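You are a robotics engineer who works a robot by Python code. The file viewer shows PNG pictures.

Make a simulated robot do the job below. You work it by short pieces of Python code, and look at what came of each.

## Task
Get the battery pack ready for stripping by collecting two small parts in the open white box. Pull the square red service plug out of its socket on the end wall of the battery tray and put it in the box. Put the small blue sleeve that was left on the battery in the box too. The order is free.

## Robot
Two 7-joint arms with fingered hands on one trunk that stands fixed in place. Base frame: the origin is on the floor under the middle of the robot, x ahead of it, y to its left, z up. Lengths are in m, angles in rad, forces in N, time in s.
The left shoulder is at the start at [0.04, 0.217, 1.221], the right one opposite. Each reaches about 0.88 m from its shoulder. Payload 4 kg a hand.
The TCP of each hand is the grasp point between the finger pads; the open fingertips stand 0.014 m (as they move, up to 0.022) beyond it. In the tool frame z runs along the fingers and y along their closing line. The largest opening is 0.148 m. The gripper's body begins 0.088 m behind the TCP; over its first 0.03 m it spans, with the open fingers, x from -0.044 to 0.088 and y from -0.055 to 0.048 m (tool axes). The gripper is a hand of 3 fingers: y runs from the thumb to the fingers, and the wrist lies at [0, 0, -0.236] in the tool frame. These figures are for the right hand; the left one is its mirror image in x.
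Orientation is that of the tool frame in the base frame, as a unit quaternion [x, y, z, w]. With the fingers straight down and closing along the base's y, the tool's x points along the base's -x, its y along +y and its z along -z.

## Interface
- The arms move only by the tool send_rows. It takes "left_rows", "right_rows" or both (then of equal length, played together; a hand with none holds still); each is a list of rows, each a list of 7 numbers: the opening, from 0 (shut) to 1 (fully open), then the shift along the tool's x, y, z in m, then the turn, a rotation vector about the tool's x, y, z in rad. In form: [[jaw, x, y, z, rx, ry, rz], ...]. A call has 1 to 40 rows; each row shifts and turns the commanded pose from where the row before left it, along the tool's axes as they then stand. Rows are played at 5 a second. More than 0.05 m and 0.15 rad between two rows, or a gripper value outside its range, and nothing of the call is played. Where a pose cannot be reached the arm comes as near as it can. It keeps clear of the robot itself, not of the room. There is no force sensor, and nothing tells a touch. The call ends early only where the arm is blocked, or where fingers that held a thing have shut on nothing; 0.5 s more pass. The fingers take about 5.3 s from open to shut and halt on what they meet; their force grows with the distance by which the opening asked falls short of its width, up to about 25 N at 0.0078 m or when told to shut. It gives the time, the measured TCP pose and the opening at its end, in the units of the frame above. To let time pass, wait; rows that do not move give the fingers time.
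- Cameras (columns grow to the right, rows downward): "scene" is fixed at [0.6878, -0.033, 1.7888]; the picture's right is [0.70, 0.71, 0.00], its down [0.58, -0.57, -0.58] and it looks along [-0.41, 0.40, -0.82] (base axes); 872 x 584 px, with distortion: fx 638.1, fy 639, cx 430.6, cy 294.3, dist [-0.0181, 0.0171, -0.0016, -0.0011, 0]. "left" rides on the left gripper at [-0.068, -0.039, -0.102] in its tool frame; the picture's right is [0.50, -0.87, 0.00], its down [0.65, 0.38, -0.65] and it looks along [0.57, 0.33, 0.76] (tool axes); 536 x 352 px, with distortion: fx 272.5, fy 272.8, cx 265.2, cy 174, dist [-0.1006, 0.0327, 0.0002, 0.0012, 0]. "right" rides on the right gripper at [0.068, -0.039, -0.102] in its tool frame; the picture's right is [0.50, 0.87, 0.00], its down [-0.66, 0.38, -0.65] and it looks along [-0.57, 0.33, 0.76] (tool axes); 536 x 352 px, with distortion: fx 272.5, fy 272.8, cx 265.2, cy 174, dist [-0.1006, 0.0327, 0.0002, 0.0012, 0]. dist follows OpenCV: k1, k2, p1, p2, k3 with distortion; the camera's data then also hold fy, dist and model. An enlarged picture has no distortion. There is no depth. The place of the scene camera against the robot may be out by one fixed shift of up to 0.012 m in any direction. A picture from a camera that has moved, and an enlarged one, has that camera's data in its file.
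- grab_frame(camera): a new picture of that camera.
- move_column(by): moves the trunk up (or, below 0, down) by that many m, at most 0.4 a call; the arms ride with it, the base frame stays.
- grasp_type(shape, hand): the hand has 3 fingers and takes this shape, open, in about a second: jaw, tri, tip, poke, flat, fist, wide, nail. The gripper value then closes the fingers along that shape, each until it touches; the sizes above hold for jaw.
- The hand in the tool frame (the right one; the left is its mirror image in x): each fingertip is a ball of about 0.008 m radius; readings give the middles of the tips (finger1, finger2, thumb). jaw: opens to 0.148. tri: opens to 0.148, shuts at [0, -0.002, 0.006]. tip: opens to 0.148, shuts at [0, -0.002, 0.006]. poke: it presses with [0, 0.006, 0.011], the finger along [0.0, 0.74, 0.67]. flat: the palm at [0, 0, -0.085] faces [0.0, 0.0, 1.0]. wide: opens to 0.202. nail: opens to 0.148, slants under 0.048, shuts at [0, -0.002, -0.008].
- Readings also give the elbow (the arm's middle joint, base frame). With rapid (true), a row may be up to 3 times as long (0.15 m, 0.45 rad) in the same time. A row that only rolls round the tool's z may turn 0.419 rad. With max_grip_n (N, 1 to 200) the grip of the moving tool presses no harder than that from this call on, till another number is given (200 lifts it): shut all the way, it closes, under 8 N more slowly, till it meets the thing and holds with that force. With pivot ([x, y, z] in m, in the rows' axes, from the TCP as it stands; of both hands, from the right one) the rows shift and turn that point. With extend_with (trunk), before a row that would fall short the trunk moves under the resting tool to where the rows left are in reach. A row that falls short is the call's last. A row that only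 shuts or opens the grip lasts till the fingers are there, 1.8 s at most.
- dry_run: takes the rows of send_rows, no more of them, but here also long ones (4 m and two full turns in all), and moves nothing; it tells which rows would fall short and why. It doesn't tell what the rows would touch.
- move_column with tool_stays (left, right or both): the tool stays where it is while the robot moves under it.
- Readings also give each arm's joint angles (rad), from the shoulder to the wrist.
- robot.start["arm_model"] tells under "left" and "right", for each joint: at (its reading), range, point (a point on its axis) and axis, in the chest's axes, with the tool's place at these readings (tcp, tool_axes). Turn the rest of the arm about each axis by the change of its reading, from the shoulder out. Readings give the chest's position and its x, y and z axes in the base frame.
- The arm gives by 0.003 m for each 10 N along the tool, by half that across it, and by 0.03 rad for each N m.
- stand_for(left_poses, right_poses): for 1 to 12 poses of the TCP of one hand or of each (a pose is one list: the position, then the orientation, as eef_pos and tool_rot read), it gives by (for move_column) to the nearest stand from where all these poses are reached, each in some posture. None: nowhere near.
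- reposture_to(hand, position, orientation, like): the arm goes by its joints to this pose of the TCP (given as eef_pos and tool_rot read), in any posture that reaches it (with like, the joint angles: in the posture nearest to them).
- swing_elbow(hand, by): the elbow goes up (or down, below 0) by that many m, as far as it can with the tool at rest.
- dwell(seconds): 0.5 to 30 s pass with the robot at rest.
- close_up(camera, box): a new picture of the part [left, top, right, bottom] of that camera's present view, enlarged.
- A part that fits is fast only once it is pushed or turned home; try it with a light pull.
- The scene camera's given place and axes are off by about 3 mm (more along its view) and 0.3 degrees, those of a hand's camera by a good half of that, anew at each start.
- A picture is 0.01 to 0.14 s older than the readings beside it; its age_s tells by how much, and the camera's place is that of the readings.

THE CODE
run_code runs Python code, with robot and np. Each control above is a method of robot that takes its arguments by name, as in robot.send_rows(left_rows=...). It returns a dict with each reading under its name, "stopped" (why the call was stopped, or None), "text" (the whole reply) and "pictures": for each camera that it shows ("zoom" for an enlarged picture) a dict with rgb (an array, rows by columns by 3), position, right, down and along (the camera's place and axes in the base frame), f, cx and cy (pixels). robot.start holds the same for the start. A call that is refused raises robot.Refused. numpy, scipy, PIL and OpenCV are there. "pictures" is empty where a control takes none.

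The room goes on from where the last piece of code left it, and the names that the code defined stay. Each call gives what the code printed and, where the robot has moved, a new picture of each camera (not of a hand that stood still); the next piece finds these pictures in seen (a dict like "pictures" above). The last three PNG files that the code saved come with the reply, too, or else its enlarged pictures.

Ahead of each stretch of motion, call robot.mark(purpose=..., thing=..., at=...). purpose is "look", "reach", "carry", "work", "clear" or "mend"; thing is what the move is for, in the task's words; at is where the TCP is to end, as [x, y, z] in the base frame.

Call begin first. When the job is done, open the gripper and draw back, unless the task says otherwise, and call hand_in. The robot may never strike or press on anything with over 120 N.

Request:
begin()

```text
The code runs in /workdir/runs/start0.
clock: 0.0
left_eef_pos: [0.274, 0.3602, 1.3522]
left_tool_rot: [-0.001, 1.0, -0.002, 0.001]
left_gripper_width: 0.1479
left_shape: jaw
left_fingertips: [[-0.0708, 0.0403, 0.0059], [0.0712, 0.0408, 0.0055], [0.0002, -0.082, 0.0058]]
left_joint angles: [0.166, 2.409, 0.372, 1.78, -1.428, 2.267, -1.963]
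left_elbow: [0.0226, 0.4535, 1.4995]
right_eef_pos: [0.3823, 0.0092, 1.2603]
right_tool_rot: [-0.001, 1.0, 0.0, -0.001]
right_gripper_width: 0.148
right_shape: jaw
right_fingertips: [[0.0709, 0.0406, 0.0056], [-0.0711, 0.0408, 0.0064], [-0.0003, -0.0822, 0.006]]
right_joint angles: [2.236, 0.206, -1.543, 1.618, -1.618, 2.086, 2.323]
right_elbow: [0.3251, -0.2647, 1.4481]
trunk travel left (down, up): [-0.391, 0.114]
chest position: [0.0037, 0.0007, 1.2196]
chest axes: [[1.0, 0.0004, -0.0031], [-0.0004, 1.0, -0.0014], [0.0031, 0.0014, 1.0]]
at 0 s; pictures: scene, right, left
```

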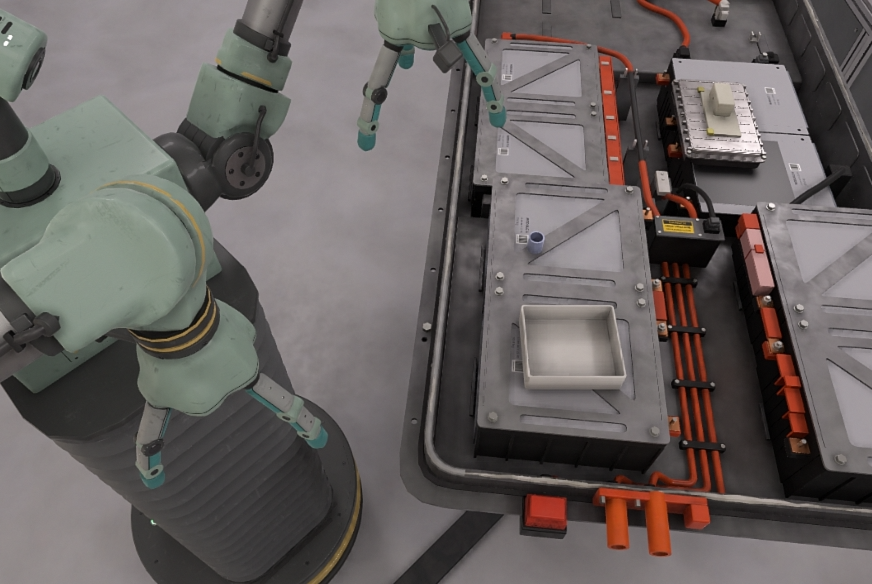

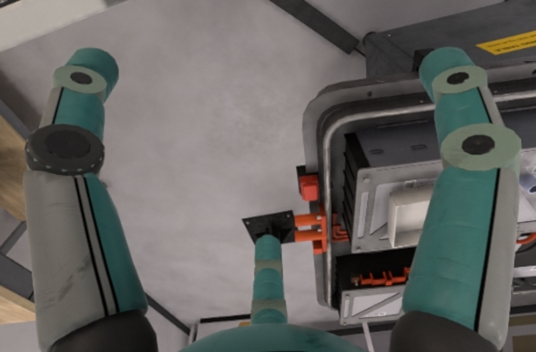

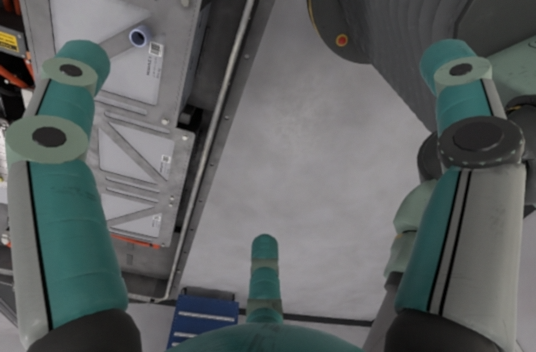

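```python
import json
print(robot.start.keys())
for k,v in robot.start['pictures'].items():
    print(k,{a:(b if a!='rgb' else b.shape) for a,b in v.items()})
print(robot.start['arm_model'])
from PIL import Image
Z={}
Z['plug']=robot.close_up(camera='scene',box=[490,460,640,560])['pictures']['zoom']
Z['sleeve']=robot.close_up(camera='scene',box=[480,205,600,285])['pictures']['zoom']
Z['box']=robot.close_up(camera='scene',box=[470,280,680,420])['pictures']['zoom']
for k,v in Z.items():
    print(k,{a:(b if a!='rgb' else b.shape) for a,b in v.items()})
```

```text
dict_keys(['stopped', 'text', 'clock', 'left_eef_pos', 'left_tool_rot', 'left_gripper_width', 'left_shape', 'left_fingertips', 'left_joint angles', 'left_elbow', 'right_eef_pos', 'right_tool_rot', 'right_gripper_width', 'right_shape', 'right_fingertips', 'right_joint angles', 'right_elbow', 'trunk travel left (down, up)', 'chest position', 'chest axes', 'pictures', 'arm_model'])
scene {'position': array([ 0.6878, -0.033 ,  1.7888]), 'right': array([0.7012, 0.713 , 0.    ]), 'down': array([ 0.5823, -0.5727, -0.577 ]), 'along': array([-0.4114,  0.4046, -0.8168]), 'f': 638.1, 'cx': 430.6, 'cy': 294.3, 'fy': 639.0, 'dist': array([-0.0181,  0.0171, -0.0016, -0.0011,  0.    ]), 'model': 'radial', 'age_s': 0.103, 'rgb': (584, 872, 3)}
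right {'position': array([ 0.3159, -0.0301,  1.3622]), 'right': array([-5.001e-01,  8.660e-01,  1.000e-04]), 'down': array([0.6558, 0.3786, 0.6531]), 'along': array([ 0.5655,  0.3266, -0.7573]), 'f': 272.5, 'cx': 265.2, 'cy': 174.0, 'fy': 272.8, 'dist': array([-0.1006,  0.0327,  0.0002,  0.0012,  0.    ]), 'model': 'radial', 'age_s': 0.051, 'rgb': (352, 536, 3)}
left {'position': array([0.3408, 0.3212, 1.454 ]), 'right': array([-0.499 , -0.8666,  0.0024]), 'down': array([-0.6549,  0.3789,  0.654 ]), 'along': array([-0.5677,  0.3247, -0.7565]), 'f': 272.5, 'cx': 265.2, 'cy': 174.0, 'fy': 272.8, 'dist': array([-0.1006,  0.0327,  0.0002,  0.0012,  0.    ]), 'model': 'radial', 'age_s': 0.03, 'rgb': (352, 536, 3)}
{'left': {'at': [0.16546, 2.40855, 0.37158, 1.77971, -1.42785, 2.26701, -1.9628], 'range': [[-1.15192, 2.96706], [-0.40143, 2.56563], [-2.56563, 2.56563], [0.03491, 2.51327], [-2.86234, 2.86234], [-2.86234, 2.86234], [-3.00197, 3.00197]], 'point': [[0.0363, 0.1447, 0.0011], [0.0363, 0.2148, 0.0012], [0.0226, 0.288, 0.0816], [0.0172, 0.4507, 0.2811], [0.0976, 0.4328, 0.326], [0.2647, 0.3567, 0.3703], [0.265, 0.3568, 0.3153]], 'axis': [[0.0, -1.0, -0.0014], [0.9858, -0.0002, 0.1677], [0.1246, -0.668, -0.7336], [0.4625, 0.6933, -0.5527], [-0.8846, 0.403, -0.2346], [-0.3339, 0.7992, 0.4998], [-0.0052, -0.0017, 1.0]], 'slides': [False, False, False, False, False, False, False], 'tcp': [0.2659, 0.3571, 0.1346], 'tool_axes': [[-1.0, -0.0005, -0.0052], [-0.0005, 1.0, 0.0017], [0.0052, 0.0017, -1.0]]}, 'right': {'at': [2.23629, 0.20682, -1.54235, 1.61792, -1.61844, 2.08619, 2.32303], 'range': [[-1.15192, 2.96706], [-0.40143, 2.56563], [-2.56563, 2.56563], [0.03491, 2.51327], [-2.86234, 2.86234], [-2.86234, 2.86234], [-3.00197, 3.00197]], 'point': [[0.0363, -0.1482, 0.0007],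 [0.0363, -0.2183, 0.0006], [0.1204, -0.2409, 0.0671], [0.3211, -0.2642, 0.2266], [0.3539, -0.1813, 0.2559], [0.3741, 0.0051, 0.279], [0.3743, 0.0052, 0.224]], 'axis': [[0.0, -1.0, -0.0014], [0.6199, 0.0011, -0.7847], [0.768, -0.2062, 0.6064], [-0.6242, -0.0289, 0.7807], [0.1072, 0.9867, 0.1222], [-0.5901, 0.6331, -0.5011], [0.004, 0.0024, -1.0]], 'slides': [False, False, False, False, False, False, False], 'tcp': [0.3751, 0.0056, 0.0433], 'tool_axes': [[-1.0, -0.0006, -0.004], [-0.0006, 1.0, 0.0024], [0.004, 0.0024, -1.0]]}}
plug {'position': array([ 0.6878, -0.033 ,  1.7888]), 'right': array([0.7012, 0.713 , 0.    ]), 'down': array([ 0.5823, -0.5727, -0.577 ]), 'along': array([-0.4114,  0.4046, -0.8168]), 'f': 3675.1, 'cx': -342.9, 'cy': -955.5, 'age_s': 0.103, 'rgb': (583, 872, 3)}
sleeve {'position': array([ 0.6878, -0.033 ,  1.7888]), 'right': array([0.7012, 0.713 , 0.    ]), 'down': array([ 0.5823, -0.5727, -0.577 ]), 'along': array([-0.4114,  0.4046, -0.8168]), 'f': 4624.2, 'cx': -358.5, 'cy': 648.5, 'age_s': 0.103, 'rgb': (583, 872, 3)}
box {'position': array([ 0.6878, -0.033 ,  1.7888]), 'right': array([0.7012, 0.713 , 0.    ]), 'down': array([ 0.5823, -0.5727, -0.577 ]), 'along': array([-0.4114,  0.4046, -0.8168]), 'f': 2634.4, 'cx': -163.0, 'cy': 60.5, 'age_s': 0.103, 'rgb': (583, 872, 3)}
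at 0 s; pictures: 002_zoom.png, 003_zoom.png, 004_zoom.png
```

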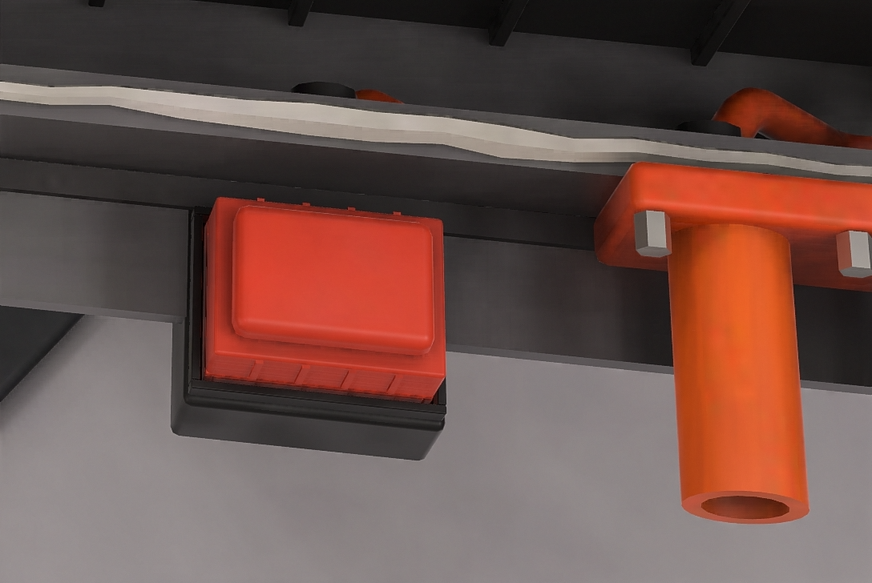

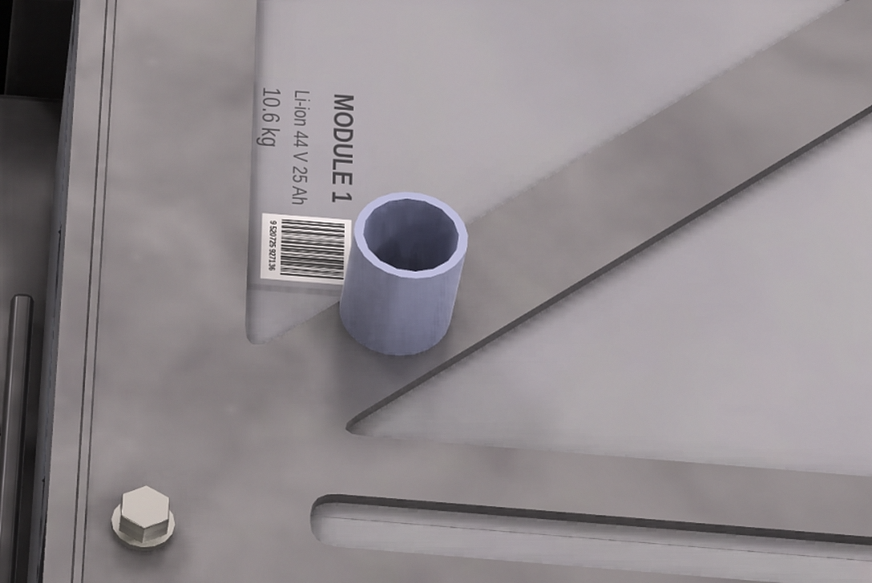

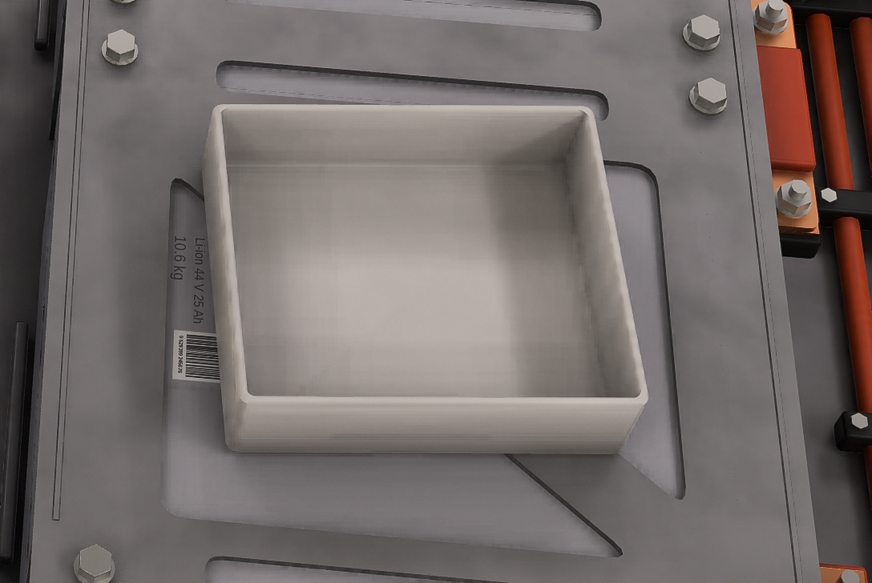

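```python
Z['rplug']=robot.close_up(camera='right',box=[260,150,380,270])['pictures']['zoom']
Z['rbox']=robot.close_up(camera='right',box=[330,140,536,280])['pictures']['zoom']
Z['lsleeve']=robot.close_up(camera='left',box=[90,0,220,90])['pictures']['zoom']
for k in ['rplug','rbox','lsleeve']:
    v=Z[k];print(k,{a:(b if a!='rgb' else b.shape) for a,b in v.items()})
```

```text
rplug {'position': array([ 0.3159, -0.0301,  1.3622]), 'right': array([-5.001e-01,  8.660e-01,  1.000e-04]), 'down': array([0.6558, 0.3786, 0.6531]), 'along': array([ 0.5655,  0.3266, -0.7573]), 'f': 777.5, 'cx': 107.2, 'cy': 69.6, 'age_s': 0.051, 'rgb': (351, 536, 3)}
rbox {'position': array([ 0.3159, -0.0301,  1.3622]), 'right': array([-5.001e-01,  8.660e-01,  1.000e-04]), 'down': array([0.6558, 0.3786, 0.6531]), 'along': array([ 0.5655,  0.3266, -0.7573]), 'f': 634.2, 'cx': -147.3, 'cy': 85.1, 'age_s': 0.051, 'rgb': (351, 536, 3)}
lsleeve {'position': array([0.3408, 0.3212, 1.454 ]), 'right': array([-0.499 , -0.8666,  0.0024]), 'down': array([-0.6549,  0.3789,  0.654 ]), 'along': array([-0.5677,  0.3247, -0.7565]), 'f': 941.7, 'cx': 672.4, 'cy': 644.5, 'age_s': 0.03, 'rgb': (351, 536, 3)}
at 0 s; pictures: 005_zoom.png, 006_zoom.png, 007_zoom.png
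```

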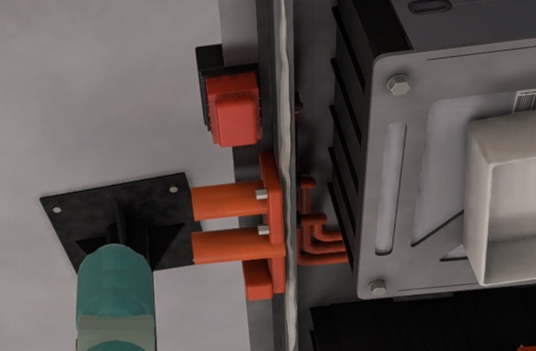

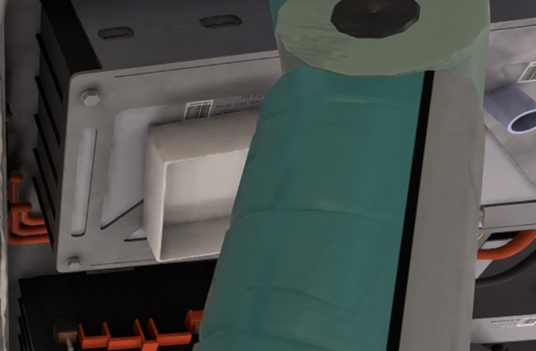

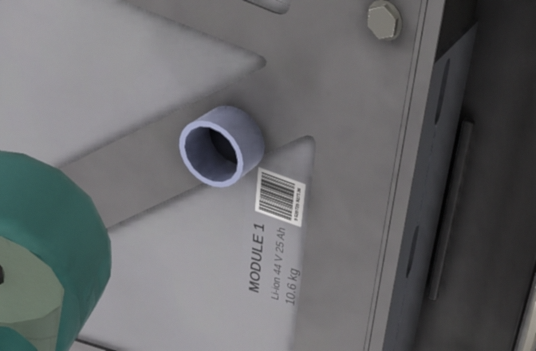

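```python
import cv2
from scipy.spatial.transform import Rotation as R
np.set_printoptions(precision=4,suppress=True,linewidth=150)
def ray(P,u,v):
    if 'dist' in P and P['dist'] is not None:
        K=np.array([[P['f'],0,P['cx']],[0,P.get('fy',P['f']),P['cy']],[0,0,1]])
        x,y=cv2.undistortPoints(np.array([[[u,v]]],float),K,np.array(P['dist'],float))[0,0]
    else:
        x=(u-P['cx'])/P['f'];y=(v-P['cy'])/P['f']
    d=np.array(P['along'])+x*np.array(P['right'])+y*np.array(P['down'])
    return np.array(P['position']),d/np.linalg.norm(d)
def tri(*obs):
    A=np.zeros((3,3));b=np.zeros(3);rs=[ray(*o) for o in obs]
    for o,d in rs:
        M=np.eye(3)-np.outer(d,d);A+=M;b+=M@o
    p=np.linalg.solve(A,b)
    return p,[round(float(np.linalg.norm(np.cross(p-o,d))),4) for o,d in rs]
def atz(P,u,v,z):
    o,d=ray(P,u,v);return o+d*(z-o[2])/d[2]
def proj(P,p):
    q=np.array(p)-P['position'];x,y,z=q@P['right'],q@P['down'],q@P['along']
    x/=z;y/=z
    if 'dist' in P:
        k1,k2,p1,p2,k3=P['dist'];r2=x*x+y*y;s=1+k1*r2+k2*r2*r2+k3*r2**3
        x,y=x*s+2*p1*x*y+p2*(r2+2*x*x),y*s+p1*(r2+2*y*y)+2*p2*x*y
    return np.array([P['cx']+P['f']*x,P['cy']+P.get('fy',P['f'])*y])
print('sleeve top',tri((Z['sleeve'],411,235),(Z['lsleeve'],211.5,153.5)))
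print('sleeve top3',tri((Z['sleeve'],411,235),(Z['lsleeve'],211.5,153.5),(Z['rbox'],526,122)))
print('sleeve top LR',tri((Z['lsleeve'],211.5,153.5),(Z['rbox'],526,122)))
print('bolt',tri((Z['sleeve'],145,507),(Z['lsleeve'],382,21)))
print('tri tip',tri((Z['sleeve'],347,429),(Z['lsleeve'],266,63)))
print('barcode c',tri((Z['sleeve'],261,279),(Z['lsleeve'],306,183)))
print('barcode c2',tri((Z['sleeve'],263,213),(Z['lsleeve'],301,227)))
print('bolt near',tri((Z['box'],94,560),(Z['rplug'],399,86)))
print('box corner',tri((Z['box'],241,402),(Z['rbox'],163,163)))
print('box corner2',tri((Z['box'],647,403),(Z['rbox'],159,261)))
print('plug top corners',tri((Z['plug'],432,350),(Z['rplug'],221,146)),tri((Z['plug'],236,333),(Z['rplug'],217,100)),tri((Z['plug'],432,224),(Z['rplug'],255,143)),tri((Z['plug'],240,206),(Z['rplug'],252,97)))
Z['rplug2']=robot.close_up(camera='right',box=[275,155,345,215])['pictures']['zoom']
Z['plug2']=robot.close_up(camera='scene',box=[505,485,585,545])['pictures']['zoom']
```

```text
sleeve top (array([0.3477, 0.5299, 1.0385]), [0.0003, 0.0003])
sleeve top3 (array([0.3485, 0.5269, 1.0446]), [0.002, 0.001, 0.0015])
sleeve top LR (array([0.3476, 0.5253, 1.0472]), [0.0001, 0.0001])
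bolt (array([0.3485, 0.4459, 1.0215]), [0.001, 0.001])
tri tip (array([0.3608, 0.4985, 1.0119]), [0.0005, 0.0005])
barcode c (array([0.3195, 0.5183, 1.0094]), [0.0007, 0.0007])
barcode c2 (array([0.3068, 0.5339, 1.0082]), [0.0006, 0.0006])
bolt near (array([0.4949, 0.2701, 1.0227]), [0.0008, 0.0008])
box corner (array([0.4988, 0.3305, 1.0544]), [0.0014, 0.0014])
box corner2 (array([0.5873, 0.4222, 1.0534]), [0.0023, 0.0023])
plug top corners (array([0.6411, 0.2545, 0.9576]), [0.0016, 0.0016]) (array([0.6077, 0.228 , 0.9522]), [0.0016, 0.0016]) (array([0.6242, 0.2746, 0.9594]), [0.0004, 0.0004]) (array([0.5908, 0.248 , 0.9547]), [0.0, 0.0])
at 0 s; pictures: 008_zoom.png, 009_zoom.png
```

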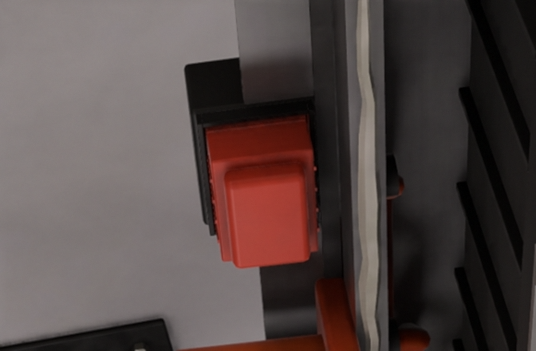

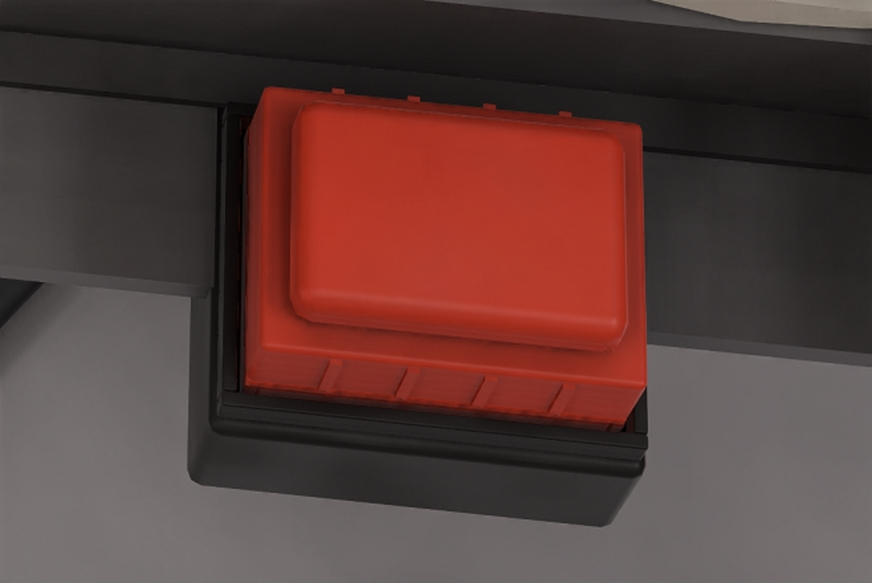

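```python
S=Z['plug2'];Rr=Z['rplug2']
for n,a,b in [('body outer-near',(261,347),(216,167)),('body wall-near',(265,87),(313,155)),('body wall-far',(641,125),(319,252)),('body outer-far',(647,385),(222,262)),('base outer-near',(246,387),(206,128)),('sock top outer-near',(222,404),(197,112)),('sock bottom',(190,478),(185,65))]:
    print(n,tri((S,*a),(Rr,*b)))
Z['r1']=robot.close_up(camera='right',box=[470,150,536,220])['pictures']['zoom']
Z['r2']=robot.close_up(camera='right',box=[345,155,445,255])['pictures']['zoom']
Z['s1']=robot.close_up(camera='scene',box=[400,380,740,584])['pictures']['zoom']
```

```text
body outer-near (array([0.6072, 0.2214, 0.9532]), [0.002, 0.002])
body wall-near (array([0.5851, 0.2476, 0.9537]), [0.0015, 0.0015])
body wall-far (array([0.6243, 0.2807, 0.9519]), [0.0014, 0.0014])
body outer-far (array([0.6468, 0.2534, 0.9516]), [0.0007, 0.0007])
base outer-near (array([0.6077, 0.2211, 0.9326]), [0.0009, 0.0009])
sock top outer-near (array([0.6066, 0.2179, 0.927 ]), [0.0002, 0.0002])
sock bottom (array([0.6074, 0.2153, 0.9004]), [0.0007, 0.0007])
at 0 s; pictures: 010_zoom.png, 011_zoom.png, 012_zoom.png
```

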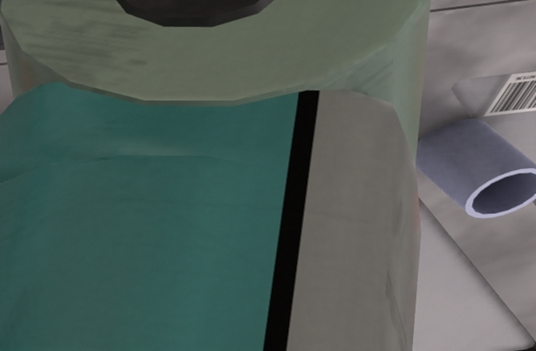

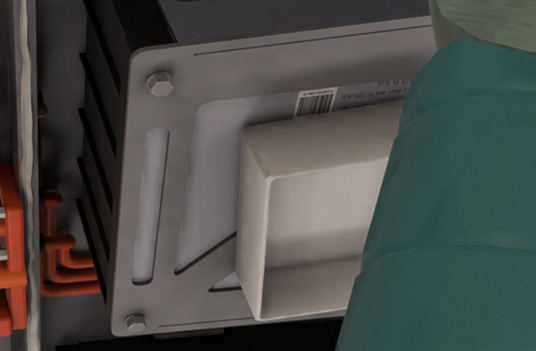

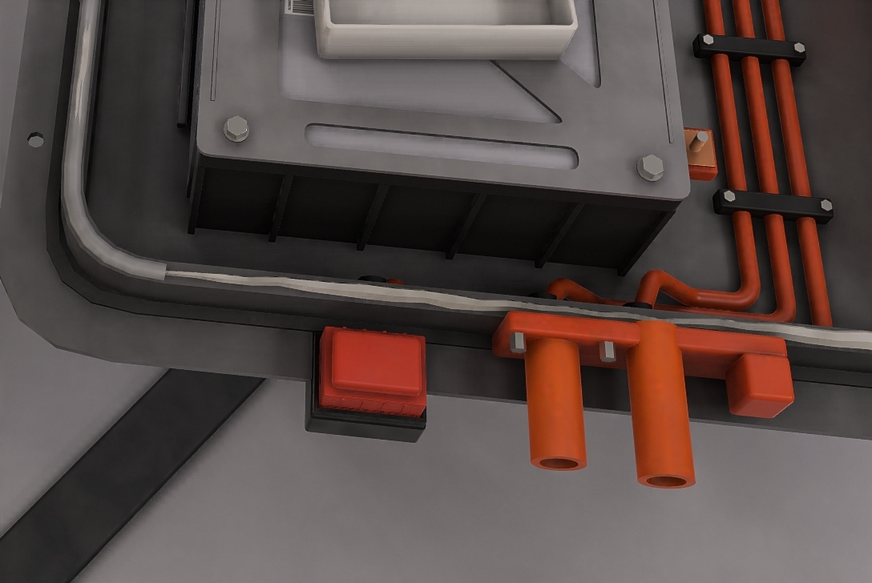

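```python
from scipy.optimize import least_squares
cam=lambda P:'s' if abs(P['position'][2]-1.7888)<1e-3 else ('l' if P['position'][1]>0.2 else 'r')
obs={
'sleeve':[(Z['sleeve'],411,235),(Z['lsleeve'],211.5,153.5),(Z['r1'],506,193)],
'bolt':[(Z['sleeve'],145,507),(Z['lsleeve'],381,22)],
'tip':[(Z['sleeve'],347,429),(Z['lsleeve'],266,63)],
'bc1':[(Z['sleeve'],261,279),(Z['lsleeve'],306,183),(Z['r1'],511,74)],
'bc2':[(Z['sleeve'],263,213),(Z['lsleeve'],301,227)],
'bc3':[(Z['lsleeve'],259,168),(Z['r1'],484,116)],
'boltn':[(Z['s1'],236,125),(Z['r2'],161,87)],
'boltf':[(Z['s1'],652,166),(Z['r2'],136,325)],
'tip2':[(Z['box'],622,555),(Z['r2'],175,273)],
'bcb1':[(Z['box'],172,379),(Z['r2'],299,91)],
'bcb2':[(Z['box'],174,330),(Z['r2'],337,88)],
'box1':[(Z['box'],246,397),(Z['r2'],271,179)],
'box2':[(Z['box'],641,398),(Z['r2'],261,317)],
'p1':[(S,261,347),(Rr,216,167)],'p2':[(S,265,87),(Rr,313,155)],'p3':[(S,641,125),(Rr,319,252)],'p4':[(S,647,385),(Rr,222,262)],
}
names=list(obs)
def adj(P,c):
    Q=dict(P);Q['position']=P['position']+c[:3];r=R.from_rotvec(c[3:])
    for a in('right','down','along'):Q[a]=r.apply(P[a])
    return Q
def res(x):
    C={'s':x[0:6],'l':x[6:12],'r':x[12:18]};out=[]
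    for i,n in enumerate(names):
        p=x[18+3*i:21+3*i]
        for P,u,v in obs[n]:
            o,d=ray(adj(P,C[cam(P)]),u,v);out+=list(np.cross(p-o,d)/0.0006)
    out+=list(x[0:3]/0.007)+list(x[3:6]/0.004)+list(x[6:9]/0.002)+list(x[9:12]/0.003)+list(x[12:15]/0.002)+list(x[15:18]/0.003)
    g=lambda n:x[18+3*names.index(n):21+3*names.index(n)]
    for a,b in[('bolt','boltn'),('boltn','boltf'),('bc1','bcb1'),('bc2','bcb2'),('bc1','bc3'),('bc1','bc2'),('tip','tip2'),('box1','box2'),('p1','p2'),('p2','p3'),('p3','p4')]: out.append((g(a)[2]-g(b)[2])/0.0007)
    return np.array(out)
x0=np.concatenate([np.zeros(18)]+[tri(*obs[n])[0] for n in names])
sol=least_squares(res,x0);x=sol.x
print(sol.cost,x[:18].reshape(3,6))
for i,n in enumerate(names):print(n,x[18+3*i:21+3*i])
CS=x[:6].copy();CR=x[12:18].copy();CL=x[6:12].copy()
PT={n:x[18+3*i:21+3*i].copy() for i,n in enumerate(names)}
d=PT['boltf']-PT['boltn'];print('ang',np.degrees(np.arctan2(d[1],d[0])))
def plane(P,a,b):
    o,d1=ray(P,*a);_,d2=ray(P,*b);n=np.cross(d1,d2);n/=np.linalg.norm(n);return n,n@o
pc=np.mean([PT[k] for k in('p1','p2','p3','p4')],0);print('plug c',pc)
ang=np.arctan2(d[1],d[0]);U=np.array([np.cos(ang),np.sin(ang),0]);N=np.array([U[1],-U[0],0])
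loc=lambda p:np.array([(p-pc)@U,(p-pc)@N,p[2]])
for k in('p1','p2','p3','p4','boltn'):print(k,loc(PT[k]))
for nm,a,b in[('outer',((0,110),(620,177)),((346,0),(362,351))),('inner',((0,63),(680,131)),((384,0),(386,351)))]:
    n1,c1=plane(adj(Z['plug'],CS),*a);n2,c2=plane(adj(Rr,CR),*b)
    p=np.linalg.solve(np.array([n1,n2,U]),[c1,c2,U@pc]);print(nm,loc(p))
print('conn corner',loc(tri((adj(Z['plug'],CS),634,165),(adj(Z['rplug'],CR),276,185))[0]))
print('module corner',loc(tri((adj(Z['s1'],CS),200,150),(adj(Z['r2'],CR),133,53))[0]))
zb=PT['box1'][2]
for uv in[(221,110),(587,112),(641,398),(246,397)]:print('box in',atz(adj(Z['box'],CS),*uv,zb))
zs=PT['sleeve'][2]
a=atz(adj(Z['sleeve'],CS),355,232,zs);b=atz(adj(Z['sleeve'],CS),468,238,zs);print('sleeve dia',np.linalg.norm(a-b))
for z in(1.010,1.015,1.02):print(z,atz(adj(Z['sleeve'],CS),396,313,z))
```

```text
5.575331512074679 [[-0.0024  0.0003  0.0001  0.0009  0.0016  0.0007]
 [ 0.      0.0001 -0.0002  0.0001 -0.0001 -0.0003]
 [ 0.0002 -0.0001  0.0002  0.0001 -0.0011 -0.0001]]
sleeve [0.3474 0.5251 1.0476]
bolt [0.3478 0.4438 1.0286]
tip [0.3603 0.4944 1.021 ]
bc1 [0.3197 0.5134 1.0194]
bc2 [0.3077 0.5281 1.0195]
bc3 [0.3342 0.5263 1.0194]
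boltn [0.4929 0.2677 1.0285]
boltf [0.6529 0.3993 1.0286]
tip2 [0.6067 0.391  1.021 ]
bcb1 [0.465  0.338  1.0193]
bcb2 [0.4536 0.3523 1.0196]
box1 [0.4962 0.3319 1.0568]
box2 [0.5826 0.4197 1.0567]
p1 [0.6043 0.2198 0.9582]
p2 [0.5825 0.2461 0.9581]
p3 [0.6211 0.2783 0.9576]
p4 [0.6434 0.2513 0.9574]
ang 39.45612049390302
plug c [0.6128 0.2489 0.9578]
p1 [-0.0251  0.017   0.9582]
p2 [-0.0252 -0.0171  0.9581]
p3 [ 0.0251 -0.0175  0.9576]
p4 [0.0252 0.0175 0.9574]
boltn [-0.0806 -0.0907  1.0285]
outer [ 0.     -0.0307  0.9609]
inner [ 0.     -0.0401  0.9669]
conn corner [ 0.0653 -0.0277  0.9703]
module corner [-0.0976 -0.0787  1.0201]
box in [0.4198 0.4086 1.0568]
box in [0.5065 0.4956 1.0568]
box in [0.5829 0.4193 1.0568]
box in [0.4962 0.3316 1.0568]
sleeve dia 0.023604665710219234
1.01 [0.3423 0.5339 1.01  ]
1.015 [0.3445 0.5303 1.015 ]
1.02 [0.3467 0.5266 1.02  ]
at 0 s; pictures: none, as the robot has not moved
```

```python
def down(yaw): return R.from_euler('z',yaw,degrees=True)*R.from_quat([0,1,0,0])
last=robot.start
def cur(): return np.array(last['left_eef_pos']),R.from_quat(last['left_tool_rot'])
def mkrows(poses,jaws,start=None):
    p,r=start or cur();rows=[]
    for (q,s),j in zip(poses,jaws):
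        rows.append([float(j),*map(float,r.inv().apply(q-p)),*map(float,(r.inv()*s).as_rotvec())]);p,r=q,s
    return rows
def bez(pts,t):
    pts=[np.array(p,float) for p in pts]
    while len(pts)>1: pts=[a*(1-t)+b*t for a,b in zip(pts,pts[1:])]
    return pts[0]
def path(ctrl,rot,n,start=None,rotend=1.0):
    p,r=start or cur();T=np.linspace(0,1,300);C=np.array([bez([p]+list(ctrl),t) for t in T])
    L=np.r_[0,np.cumsum(np.linalg.norm(np.diff(C,axis=0),axis=1))];out=[];dv=(r.inv()*rot).as_rotvec()
    for i in range(1,n+1):
        s=i/n;e=0.3*s+0.7*(3*s*s-2*s**3)
        q=np.array([np.interp(e*L[-1],L,C[:,k]) for k in range(3)])
        out.append((q,r*R.from_rotvec(dv*min(1,e/rotend))))
    return out
def show(o):
    for k in('stopped','clock','left_eef_pos','left_tool_rot','left_gripper_width','left_fingertips','left_joint angles','left_elbow','chest position'):print(k,o.get(k))
def send(rows,**kw):
    global last
    last=robot.send_rows(left_rows=rows,**kw);show(last);return last
BC=np.array([0.5013,0.4138,0]);UB=np.array([0.7045,0.7097,0]);NB=np.array([0.7097,-0.7045,0])
P=lambda p,y:[*map(float,p),*map(float,down(y).as_quat())]
print(robot.stand_for(left_poses=[P([.3474,.5251,1.04],45),P([.3474,.5251,1.12],45),P([.49,.39,1.045],45),P([.619,.241,.95],39.5),P([.619,.241,1.13],39.5)])['text'])
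ps=path([[.3474,.5251,1.25],[.3474,.5251,1.105]],down(45),16)
rows=mkrows(ps,np.linspace(1,0.36,17)[1:])
more=[(np.array([.3474,.5251,1.04]),down(45)),(np.array([.3474,.5251,1.11]),down(45)),(np.array([.49,.39,1.11]),down(45)),(np.array([.49,.39,1.045]),down(45)),(np.array([.619,.241,1.13]),down(39.5)),(np.array([.619,.241,.95]),down(39.5))]
print(robot.dry_run(left_rows=mkrows(ps+more,[0.4]*22))['text'])
print(np.abs(np.array(rows)).max(0))
```

```text
by: 0.0
left hand would fall short: row 21, 22 (row 21: joint 1, 2 at its end (1 is at the shoulder); short by 0.044 m and 0.017 rad; another posture of the arm reaches the last pose; with extend_with the robot looks for a place from which the rows are in reach)
left fingertips at the last pose, as now bent (base frame): [[0.646, 0.318, 0.944], [0.536, 0.228, 0.944], [0.669, 0.178, 0.943]]
[0.96   0.0123 0.0157 0.0227 0.0004 0.     0.0658]
at 0 s; pictures: scene
```

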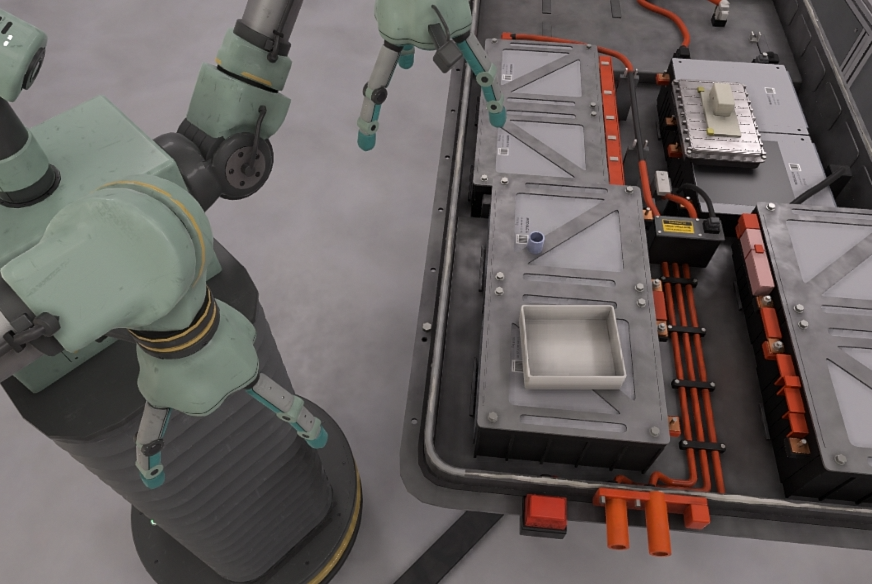

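```python
M=robot.start['arm_model']['left'];at=np.array(M['at']);rng=np.array(M['range']);pts=np.array(M['point']);ax=np.array(M['axis']);ax/=np.linalg.norm(ax,axis=1)[:,None]
chest=np.array(robot.start['chest position']);CA=np.array(robot.start['chest axes']).T
def fk(q,dz=0,full=False):
    Rm=np.eye(3);t=np.zeros(3);J=[]
    for i in range(7):
        J.append(chest+CA@(Rm@pts[i]+t)+[0,0,dz])
        Ri=cv2.Rodrigues(ax[i]*(q[i]-at[i]))[0];t=t+Rm@(pts[i]-Ri@pts[i]);Rm=Rm@Ri
    p=chest+CA@(Rm@np.array(M['tcp'])+t)+[0,0,dz];O=CA@Rm@np.array(M['tool_axes']).T
    return (p,O,J) if full else (p,O)
def ik(p,rot,q0,dz=0,w=1e-3):
    T=rot.as_matrix()
    def f(q):
        a,O=fk(q,dz);return np.r_[a-p,0.3*cv2.Rodrigues(O@T.T)[0].ravel(),w*(q-q0)]
    s=least_squares(f,np.clip(q0,rng[:,0]+.03,rng[:,1]-.03),bounds=(rng[:,0]+.02,rng[:,1]-.02),max_nfev=60)
    return s.x,np.linalg.norm(s.fun[:6])
print(fk(at))
rs=np.random.RandomState(0)
for nm,p,y in[('sleeve',[.3474,.5251,1.105],45),('plug',[.619,.241,.95],39.5)]:
    sols=[]
    for k in range(30):
        q,e=ik(np.array(p),down(y),rs.uniform(rng[:,0],rng[:,1]) if k else at)
        if e<0.002:sols.append(q)
    print(nm)
    for q in sorted(sols,key=lambda q:np.abs(q-at).sum()):print(np.round(q,2),np.round(fk(q,full=True)[2][3],3),round(np.abs(q-at).sum(),2))
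```

```text
(array([0.2699, 0.3581, 1.3529]), array([[-1.    , -0.0009,  0.0021],
       [-0.0009,  1.    ,  0.0003],
       [-0.0021,  0.0003, -1.    ]]))
sleeve
[-0.15  1.74  0.37  1.8  -2.12  2.17 -1.26] [0.078 0.574 1.286] 2.5
[-0.01  1.86  0.1   1.8  -1.9   1.93 -1.17] [0.071 0.565 1.327] 2.61
[-0.09  2.26 -0.27  1.8  -1.29  1.34 -1.15] [0.088 0.503 1.442] 2.94
[-0.21  2.49 -0.46  1.8  -0.88  1.07 -1.34] [0.125 0.448 1.491] 3.68
[-0.25  2.55 -0.5   1.8  -0.76  1.02 -1.41] [0.137 0.433 1.499] 3.91
[ 1.64  1.5  -1.24  1.8  -2.5   2.56 -1.49] [0.095 0.578 1.234] 5.85
[ 2.41  1.49 -2.07  1.8  -2.35  2.41 -1.39] [0.088 0.578 1.252] 7.25
[ 2.67  0.32  2.37  1.8  -0.09  0.93 -1.96] [0.213 0.352 1.514] 9.28
[ 2.07  0.01  1.71  1.8   0.63  1.6  -2.98] [0.362 0.251 1.392] 9.4
[ 2.07  0.01  1.71  1.8   0.63  1.6  -2.98] [0.362 0.251 1.392] 9.4
[ 2.63  0.28  2.32  1.8   0.02  0.95 -2.07] [0.227 0.339 1.511] 9.42
[-0.51  1.66  0.82  1.8   2.6  -2.35 -2.75] [0.085 0.577 1.259] 11.32
[1.81 0.02 1.43 1.8  0.63 2.02 2.98] [0.393 0.251 1.311] 12.36
[1.81 0.02 1.43 1.8  0.63 2.02 2.98] [0.393 0.251 1.311] 12.36
[ 1.99  0.01  1.63  1.8  -1.45 -1.71  1.12] [0.373 0.248 1.369] 12.58
[ 1.91  0.01  1.53  1.8  -1.32 -1.85  1.14] [0.384 0.248 1.343] 12.65
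[ 2.11  0.02  1.75  1.8  -1.62 -1.54  1.11] [0.356 0.253 1.402] 12.79
[ 1.74  0.03  1.35  1.8  -1.03 -2.16  1.25] [0.398 0.256 1.288] 12.98
[-0.2   2.48 -0.45  1.8   2.82 -1.08  2.4 ] [0.123 0.45  1.489] 13.23
[ 1.62  0.06  1.22  1.8  -0.77 -2.43  1.4 ] [0.402 0.267 1.249] 13.38
[ 1.5   0.11  1.1   1.8  -0.34 -2.84  1.73] [0.4   0.284 1.21 ] 14.27
plug
[ 1.26  0.45 -1.01  1.11 -2.84  2.27 -1.19] [0.368 0.353 1.133] 7.3
[ 1.26  0.45 -1.01  1.11 -2.84  2.27 -1.19] [0.368 0.353 1.133] 7.3
[ 1.3  -0.38  1.09  1.11  1.18  2.23 -2.29] [0.38  0.104 1.139] 8.29
[ 1.09  0.28 -0.48  1.11  2.53  2.79 -1.81] [0.367 0.303 1.081] 9.23
[ 1.13  0.34 -0.63  1.11  2.84  2.62 -1.58] [0.367 0.321 1.094] 9.72
[ 1.9   0.33 -2.55  1.11 -1.14  1.21 -0.82] [0.381 0.317 1.31 ] 9.89
[ 1.14  0.34 -0.64  1.11  1.87 -2.61 -2.56] [0.367 0.322 1.095] 13.49
[ 1.72 -0.38  2.05  1.11 -1.47 -1.5   2.06] [0.387 0.104 1.26 ] 14.54
[ 1.73 -0.38  2.05  1.11 -1.47 -1.5   2.06] [0.387 0.104 1.26 ] 14.54
[ 1.14 -0.26  0.65  1.11  0.33 -2.64  2.89] [0.375 0.141 1.093] 16.1
[ 1.13 -0.24  0.62  1.11  0.4  -2.68  2.94] [0.375 0.145 1.089] 16.21
[ 1.9   0.33 -2.55  1.1   2.68 -1.22  2.98] [0.381 0.317 1.309] 19.95
at 0 s; pictures: none, as the robot has not moved
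```

```python
tgt=np.array([.3474,.5251,1.15])
for q0 in([1.9,1.45,-1.6,1.8,-2.4,2.4,-1.4],[2.3,1.35,-2.0,1.8,-2.2,2.2,-1.3],[2.6,1.2,-2.4,1.8,-2,2,-1.2]):
    q,e=ik(tgt,down(45),np.array(q0));print('Q',q,e,fk(q,full=True)[2][3])
    for s in np.linspace(0,1,9):
        p,O,J=fk(at+(q-at)*s,full=True);print('  ',p,O[:,2],J[3])
    for p,y in[([.3474,.5251,1.04],45),([.42,.46,1.11],45),([.49,.39,1.045],45),([.55,.31,1.13],42),([.619,.241,1.1],39.5),([.619,.241,.95],39.5)]:
        q,e=ik(np.array(p),down(y),q);print(' ->',np.round(q,2),round(e,4),fk(q,full=True)[2][3])
```

```text
Q [ 2.1658  1.4482 -1.6858  1.735  -2.5966  2.7407 -1.6513] 8.548567394072478e-06 [0.1033 0.5745 1.2591]
   [0.2699 0.3581 1.3529] [ 0.0021  0.0003 -1.    ] [0.0216 0.4518 1.5   ]
   [0.2377 0.435  1.3374] [ 0.0778 -0.0532 -0.9956] [-0.0308  0.4884  1.4547]
   [0.2126 0.4922 1.2988] [ 0.1213 -0.1243 -0.9848] [-0.0615  0.5199  1.3977]
   [0.2046 0.5274 1.2476] [ 0.1345 -0.1991 -0.9707] [-0.0682  0.5453  1.3384]
   [0.2161 0.5424 1.1967] [ 0.1197 -0.2577 -0.9588] [-0.0525  0.5641  1.2859]
   [0.2433 0.5426 1.1569] [ 0.0839 -0.2789 -0.9567] [-0.0194  0.5762  1.2482]
   [0.279  0.535  1.1346] [ 0.0413 -0.2462 -0.9684] [0.0234 0.5816 1.2305]
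   [0.3158 0.5271 1.1323] [ 0.0094 -0.1519 -0.9884] [0.0672 0.5808 1.2347]
   [0.3474 0.5251 1.15  ] [ 0. -0. -1.] [0.1033 0.5745 1.2591]
 -> [ 1.98  1.55 -1.81  1.85 -2.26  2.15 -1.22] 0.0 [0.0775 0.58   1.229 ]
 -> [ 2.04  1.26 -1.76  1.72 -2.21  2.26 -1.13] 0.0 [0.1663 0.5549 1.2773]
 -> [ 1.77  1.05 -1.67  1.64 -2.14  2.01 -0.87] 0.0 [0.2429 0.5184 1.2583]
 -> [ 1.92  0.76 -1.69  1.37 -2.1   2.16 -0.97] 0.0 [0.3107 0.4444 1.3136]
 -> [ 1.81  0.48 -1.68  1.03 -2.09  2.08 -1.04] 0.0 [0.3683 0.3585 1.2985]
 -> [ 1.53  0.52 -1.61  1.11 -2.14  1.81 -0.86] 0.0 [0.372  0.37   1.2058]
Q [ 2.5347  1.4318 -2.1088  1.735  -2.4196  2.5745 -1.5222] 6.007612068473434e-06 [0.096  0.5738 1.2741]
   [0.2699 0.3581 1.3529] [ 0.0021  0.0003 -1.    ] [0.0216 0.4518 1.5   ]
   [0.2324 0.4405 1.3352] [ 0.0956 -0.0774 -0.9924] [-0.0407  0.4899  1.4496]
   [0.2053 0.4985 1.2892] [ 0.1528 -0.1761 -0.9725] [-0.0752  0.5224  1.3844]
   [0.2009 0.5293 1.2296] [ 0.1708 -0.2758 -0.9459] [-0.0795  0.5482  1.3175]
   [0.22   0.5366 1.1741] [ 0.1497 -0.3489 -0.9251] [-0.0569  0.5666  1.262 ]
   [0.2542 0.5291 1.1353] [ 0.1008 -0.3685 -0.9242] [-0.0162  0.5777  1.2276]
   [0.2928 0.518  1.1185] [ 0.0465 -0.3161 -0.9476] [0.0309 0.582  1.2195]
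   [0.3263 0.5141 1.124 ] [ 0.0103 -0.1883 -0.9821] [0.0719 0.5803 1.2369]
   [0.3474 0.5251 1.15  ] [ 0. -0. -1.] [0.096  0.5738 1.2741]
 -> [ 2.29  1.54 -2.13  1.85 -2.25  2.14 -1.21] 0.0 [0.077  0.58   1.2318]
 -> [ 2.24  1.24 -2.03  1.72 -2.08  2.13 -1.07] 0.0 [0.1607 0.5527 1.2984]
 -> [ 2.02  1.02 -2.04  1.64 -1.9   1.78 -0.78] 0.0 [0.2396 0.5122 1.301 ]
 -> [ 2.08  0.72 -2.    1.37 -1.81  1.92 -0.89] 0.0 [0.3011 0.4362 1.3525]
 -> [ 1.93  0.45 -1.97  1.03 -1.78  1.88 -0.98] 0.0 [0.3623 0.3511 1.3302]
 -> [ 1.67  0.49 -1.92  1.11 -1.83  1.6  -0.78] 0.0 [0.3745 0.3635 1.2429]
Q [ 2.8184  1.393  -2.4555  1.735  -2.2606  2.4213 -1.4214] 7.284713124859871e-06 [0.0884 0.5717 1.292 ]
   [0.2699 0.3581 1.3529] [ 0.0021  0.0003 -1.    ] [0.0216 0.4518 1.5   ]
   [0.2291 0.4447 1.3322] [ 0.1096 -0.1013 -0.9888] [-0.0476  0.492   1.4446]
   [0.2024 0.5021 1.2788] [ 0.1771 -0.2257 -0.958 ] [-0.0833  0.5257  1.3719]
   [0.2039 0.5272 1.2125] [ 0.1957 -0.3461 -0.9176] [-0.083   0.5517  1.2992]
   [0.2311 0.5258 1.155 ] [ 0.1645 -0.4282 -0.8886] [-0.0525  0.5695  1.2429]
   [0.2712 0.5108 1.1194] [ 0.1017 -0.4409 -0.8918] [-0.0048  0.5793  1.2143]
   [0.3102 0.4978 1.1083] [ 0.0401 -0.3668 -0.9295] [0.0442 0.582  1.2168]
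   [0.3382 0.5001 1.1196] [ 0.0063 -0.2104 -0.9776] [0.079  0.5791 1.2463]
   [0.3474 0.5251 1.15  ] [-0. -0. -1.] [0.0884 0.5717 1.292 ]
 -> [ 2.57  1.54 -2.42  1.85 -2.22  2.11 -1.2 ] 0.0 [0.0764 0.5799 1.2356]
 -> [ 2.43  1.2  -2.3   1.72 -1.93  1.98 -1.01] 0.0 [0.1556 0.5475 1.3241]
 -> [ 2.13  0.98 -2.22  1.64 -1.78  1.66 -0.75] 0.0 [0.2392 0.5056 1.3229]
 -> [ 2.16  0.69 -2.15  1.37 -1.67  1.81 -0.87] 0.0 [0.2971 0.4285 1.3716]
 -> [ 1.99  0.43 -2.1   1.03 -1.63  1.79 -0.97] 0.0 [0.3597 0.3445 1.3448]
 -> [ 1.74  0.46 -2.09  1.11 -1.65  1.49 -0.77] 0.0 [0.376  0.3556 1.2625]
at 0 s; pictures: none, as the robot has not moved
```

```python
robot.mark(purpose='reach',thing='small blue sleeve',at=[0.3474,0.5251,1.047])
last=robot.reposture_to(hand='left',position=[0.3474,0.5251,1.15],orientation=list(map(float,down(45).as_quat())),like=[2.5,1.43,-2.07,1.735,-2.43,2.59,-1.53]);show(last)
more=[(np.array([.3474,.5251,1.04]),down(45)),(np.array([.3474,.5251,1.11]),down(45)),(np.array([.49,.39,1.11]),down(45)),(np.array([.49,.39,1.045]),down(45)),(np.array([.619,.241,1.13]),down(39.5)),(np.array([.619,.241,.95]),down(39.5))]
print(robot.dry_run(left_rows=mkrows(more,[0.4]*6))['text'])
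```

```text
stopped None
clock 5.9
left_eef_pos [0.3477, 0.5262, 1.1493]
left_tool_rot [-0.382, 0.924, 0.0, 0.0]
left_gripper_width 0.1479
left_fingertips [[-0.0708, 0.0403, 0.0059], [0.0712, 0.0408, 0.0055], [0.0002, -0.082, 0.0058]]
left_joint angles [2.452, 1.445, -1.998, 1.756, -2.475, 2.639, -1.552]
left_elbow [0.0966, 0.5752, 1.2699]
chest position [0.0042, 0.0023, 1.2209]
every row is in reach
left fingertips at the last pose, as now bent (base frame): [[0.648, 0.317, 0.945], [0.538, 0.227, 0.945], [0.671, 0.177, 0.945]]
at 6 s; pictures: scene, left
```

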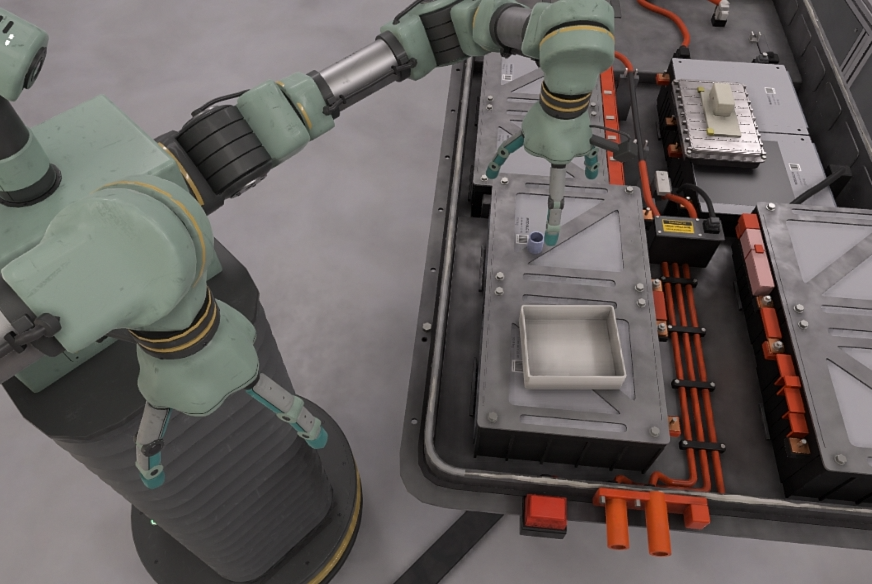

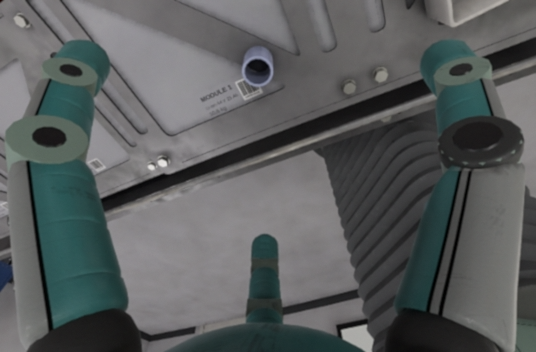

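```python
Z['l2']=robot.close_up(camera='left',box=[200,20,330,110])['pictures']['zoom']
for k in('sleeve','tip','bc1','bc2'):print(k,proj(Z['l2'],PT[k]))
```

```text
sleeve [268.5662 219.6309]
tip [417.2406 153.6531]
bc1 [285.1758 296.7708]
bc2 [215.8273 326.7148]
at 6 s; pictures: 019_zoom.png
```

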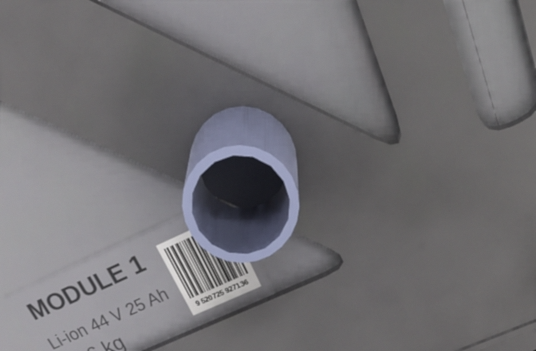

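```python
for k,uv in[('sleeve',(241,203)),('tip',(398,143)),('bc1',(261,286)),('bc2',(195,315))]:
    print(k,'LL',tri(obs[k][1],(Z['l2'],*uv)),'SL',tri(obs[k][0],(Z['l2'],*uv)),'atz',atz(Z['l2'],*uv,PT[k][2]))
print({a:b for a,b in Z['l2'].items() if a!='rgb'})
print({a:b for a,b in seen['left'].items() if a!='rgb'})
Z['l3']=robot.close_up(camera='left',box=[310,0,480,110])['pictures']['zoom']
Z['s2']=robot.close_up(camera='scene',box=[470,230,590,320])['pictures']['zoom']
```

```text
sleeve LL (array([0.3469, 0.5303, 1.0386]), [0.0009, 0.0009]) SL (array([0.3466, 0.5308, 1.038 ]), [0.0008, 0.0008]) atz [0.3493 0.5314 1.0476]
tip LL (array([0.36  , 0.4976, 1.0138]), [0.0006, 0.0006]) SL (array([0.3604, 0.4981, 1.0133]), [0.0011, 0.0011]) atz [0.3614 0.4993 1.021 ]
bc1 LL (array([0.3181, 0.5182, 1.0102]), [0.0013, 0.0013]) SL (array([0.3184, 0.519 , 1.01  ]), [0.0014, 0.0014]) atz [0.3209 0.5199 1.0194]
bc2 LL (array([0.306 , 0.5328, 1.0108]), [0.0009, 0.0009]) SL (array([0.3065, 0.5333, 1.0105]), [0.0014, 0.0014]) atz [0.3094 0.5338 1.0195]
{'position': array([0.4225, 0.5455, 1.2517]), 'right': array([ 0.2596, -0.9657,  0.0017]), 'down': array([-0.7291, -0.1948,  0.6562]), 'along': array([-0.6333, -0.1716, -0.7547]), 'f': 1003.6, 'cx': 269.3, 'cy': 587.7, 'age_s': 0.02}
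{'position': array([0.4225, 0.5455, 1.2517]), 'right': array([ 0.2596, -0.9657,  0.0017]), 'down': array([-0.7291, -0.1948,  0.6562]), 'along': array([-0.6333, -0.1716, -0.7547]), 'f': 272.5, 'cx': 265.2, 'cy': 174.0, 'fy': 272.8, 'dist': array([-0.1006,  0.0327,  0.0002,  0.0012,  0.    ]), 'model': 'radial', 'age_s': 0.02}
at 6 s; pictures: 020_zoom.png, 021_zoom.png
```

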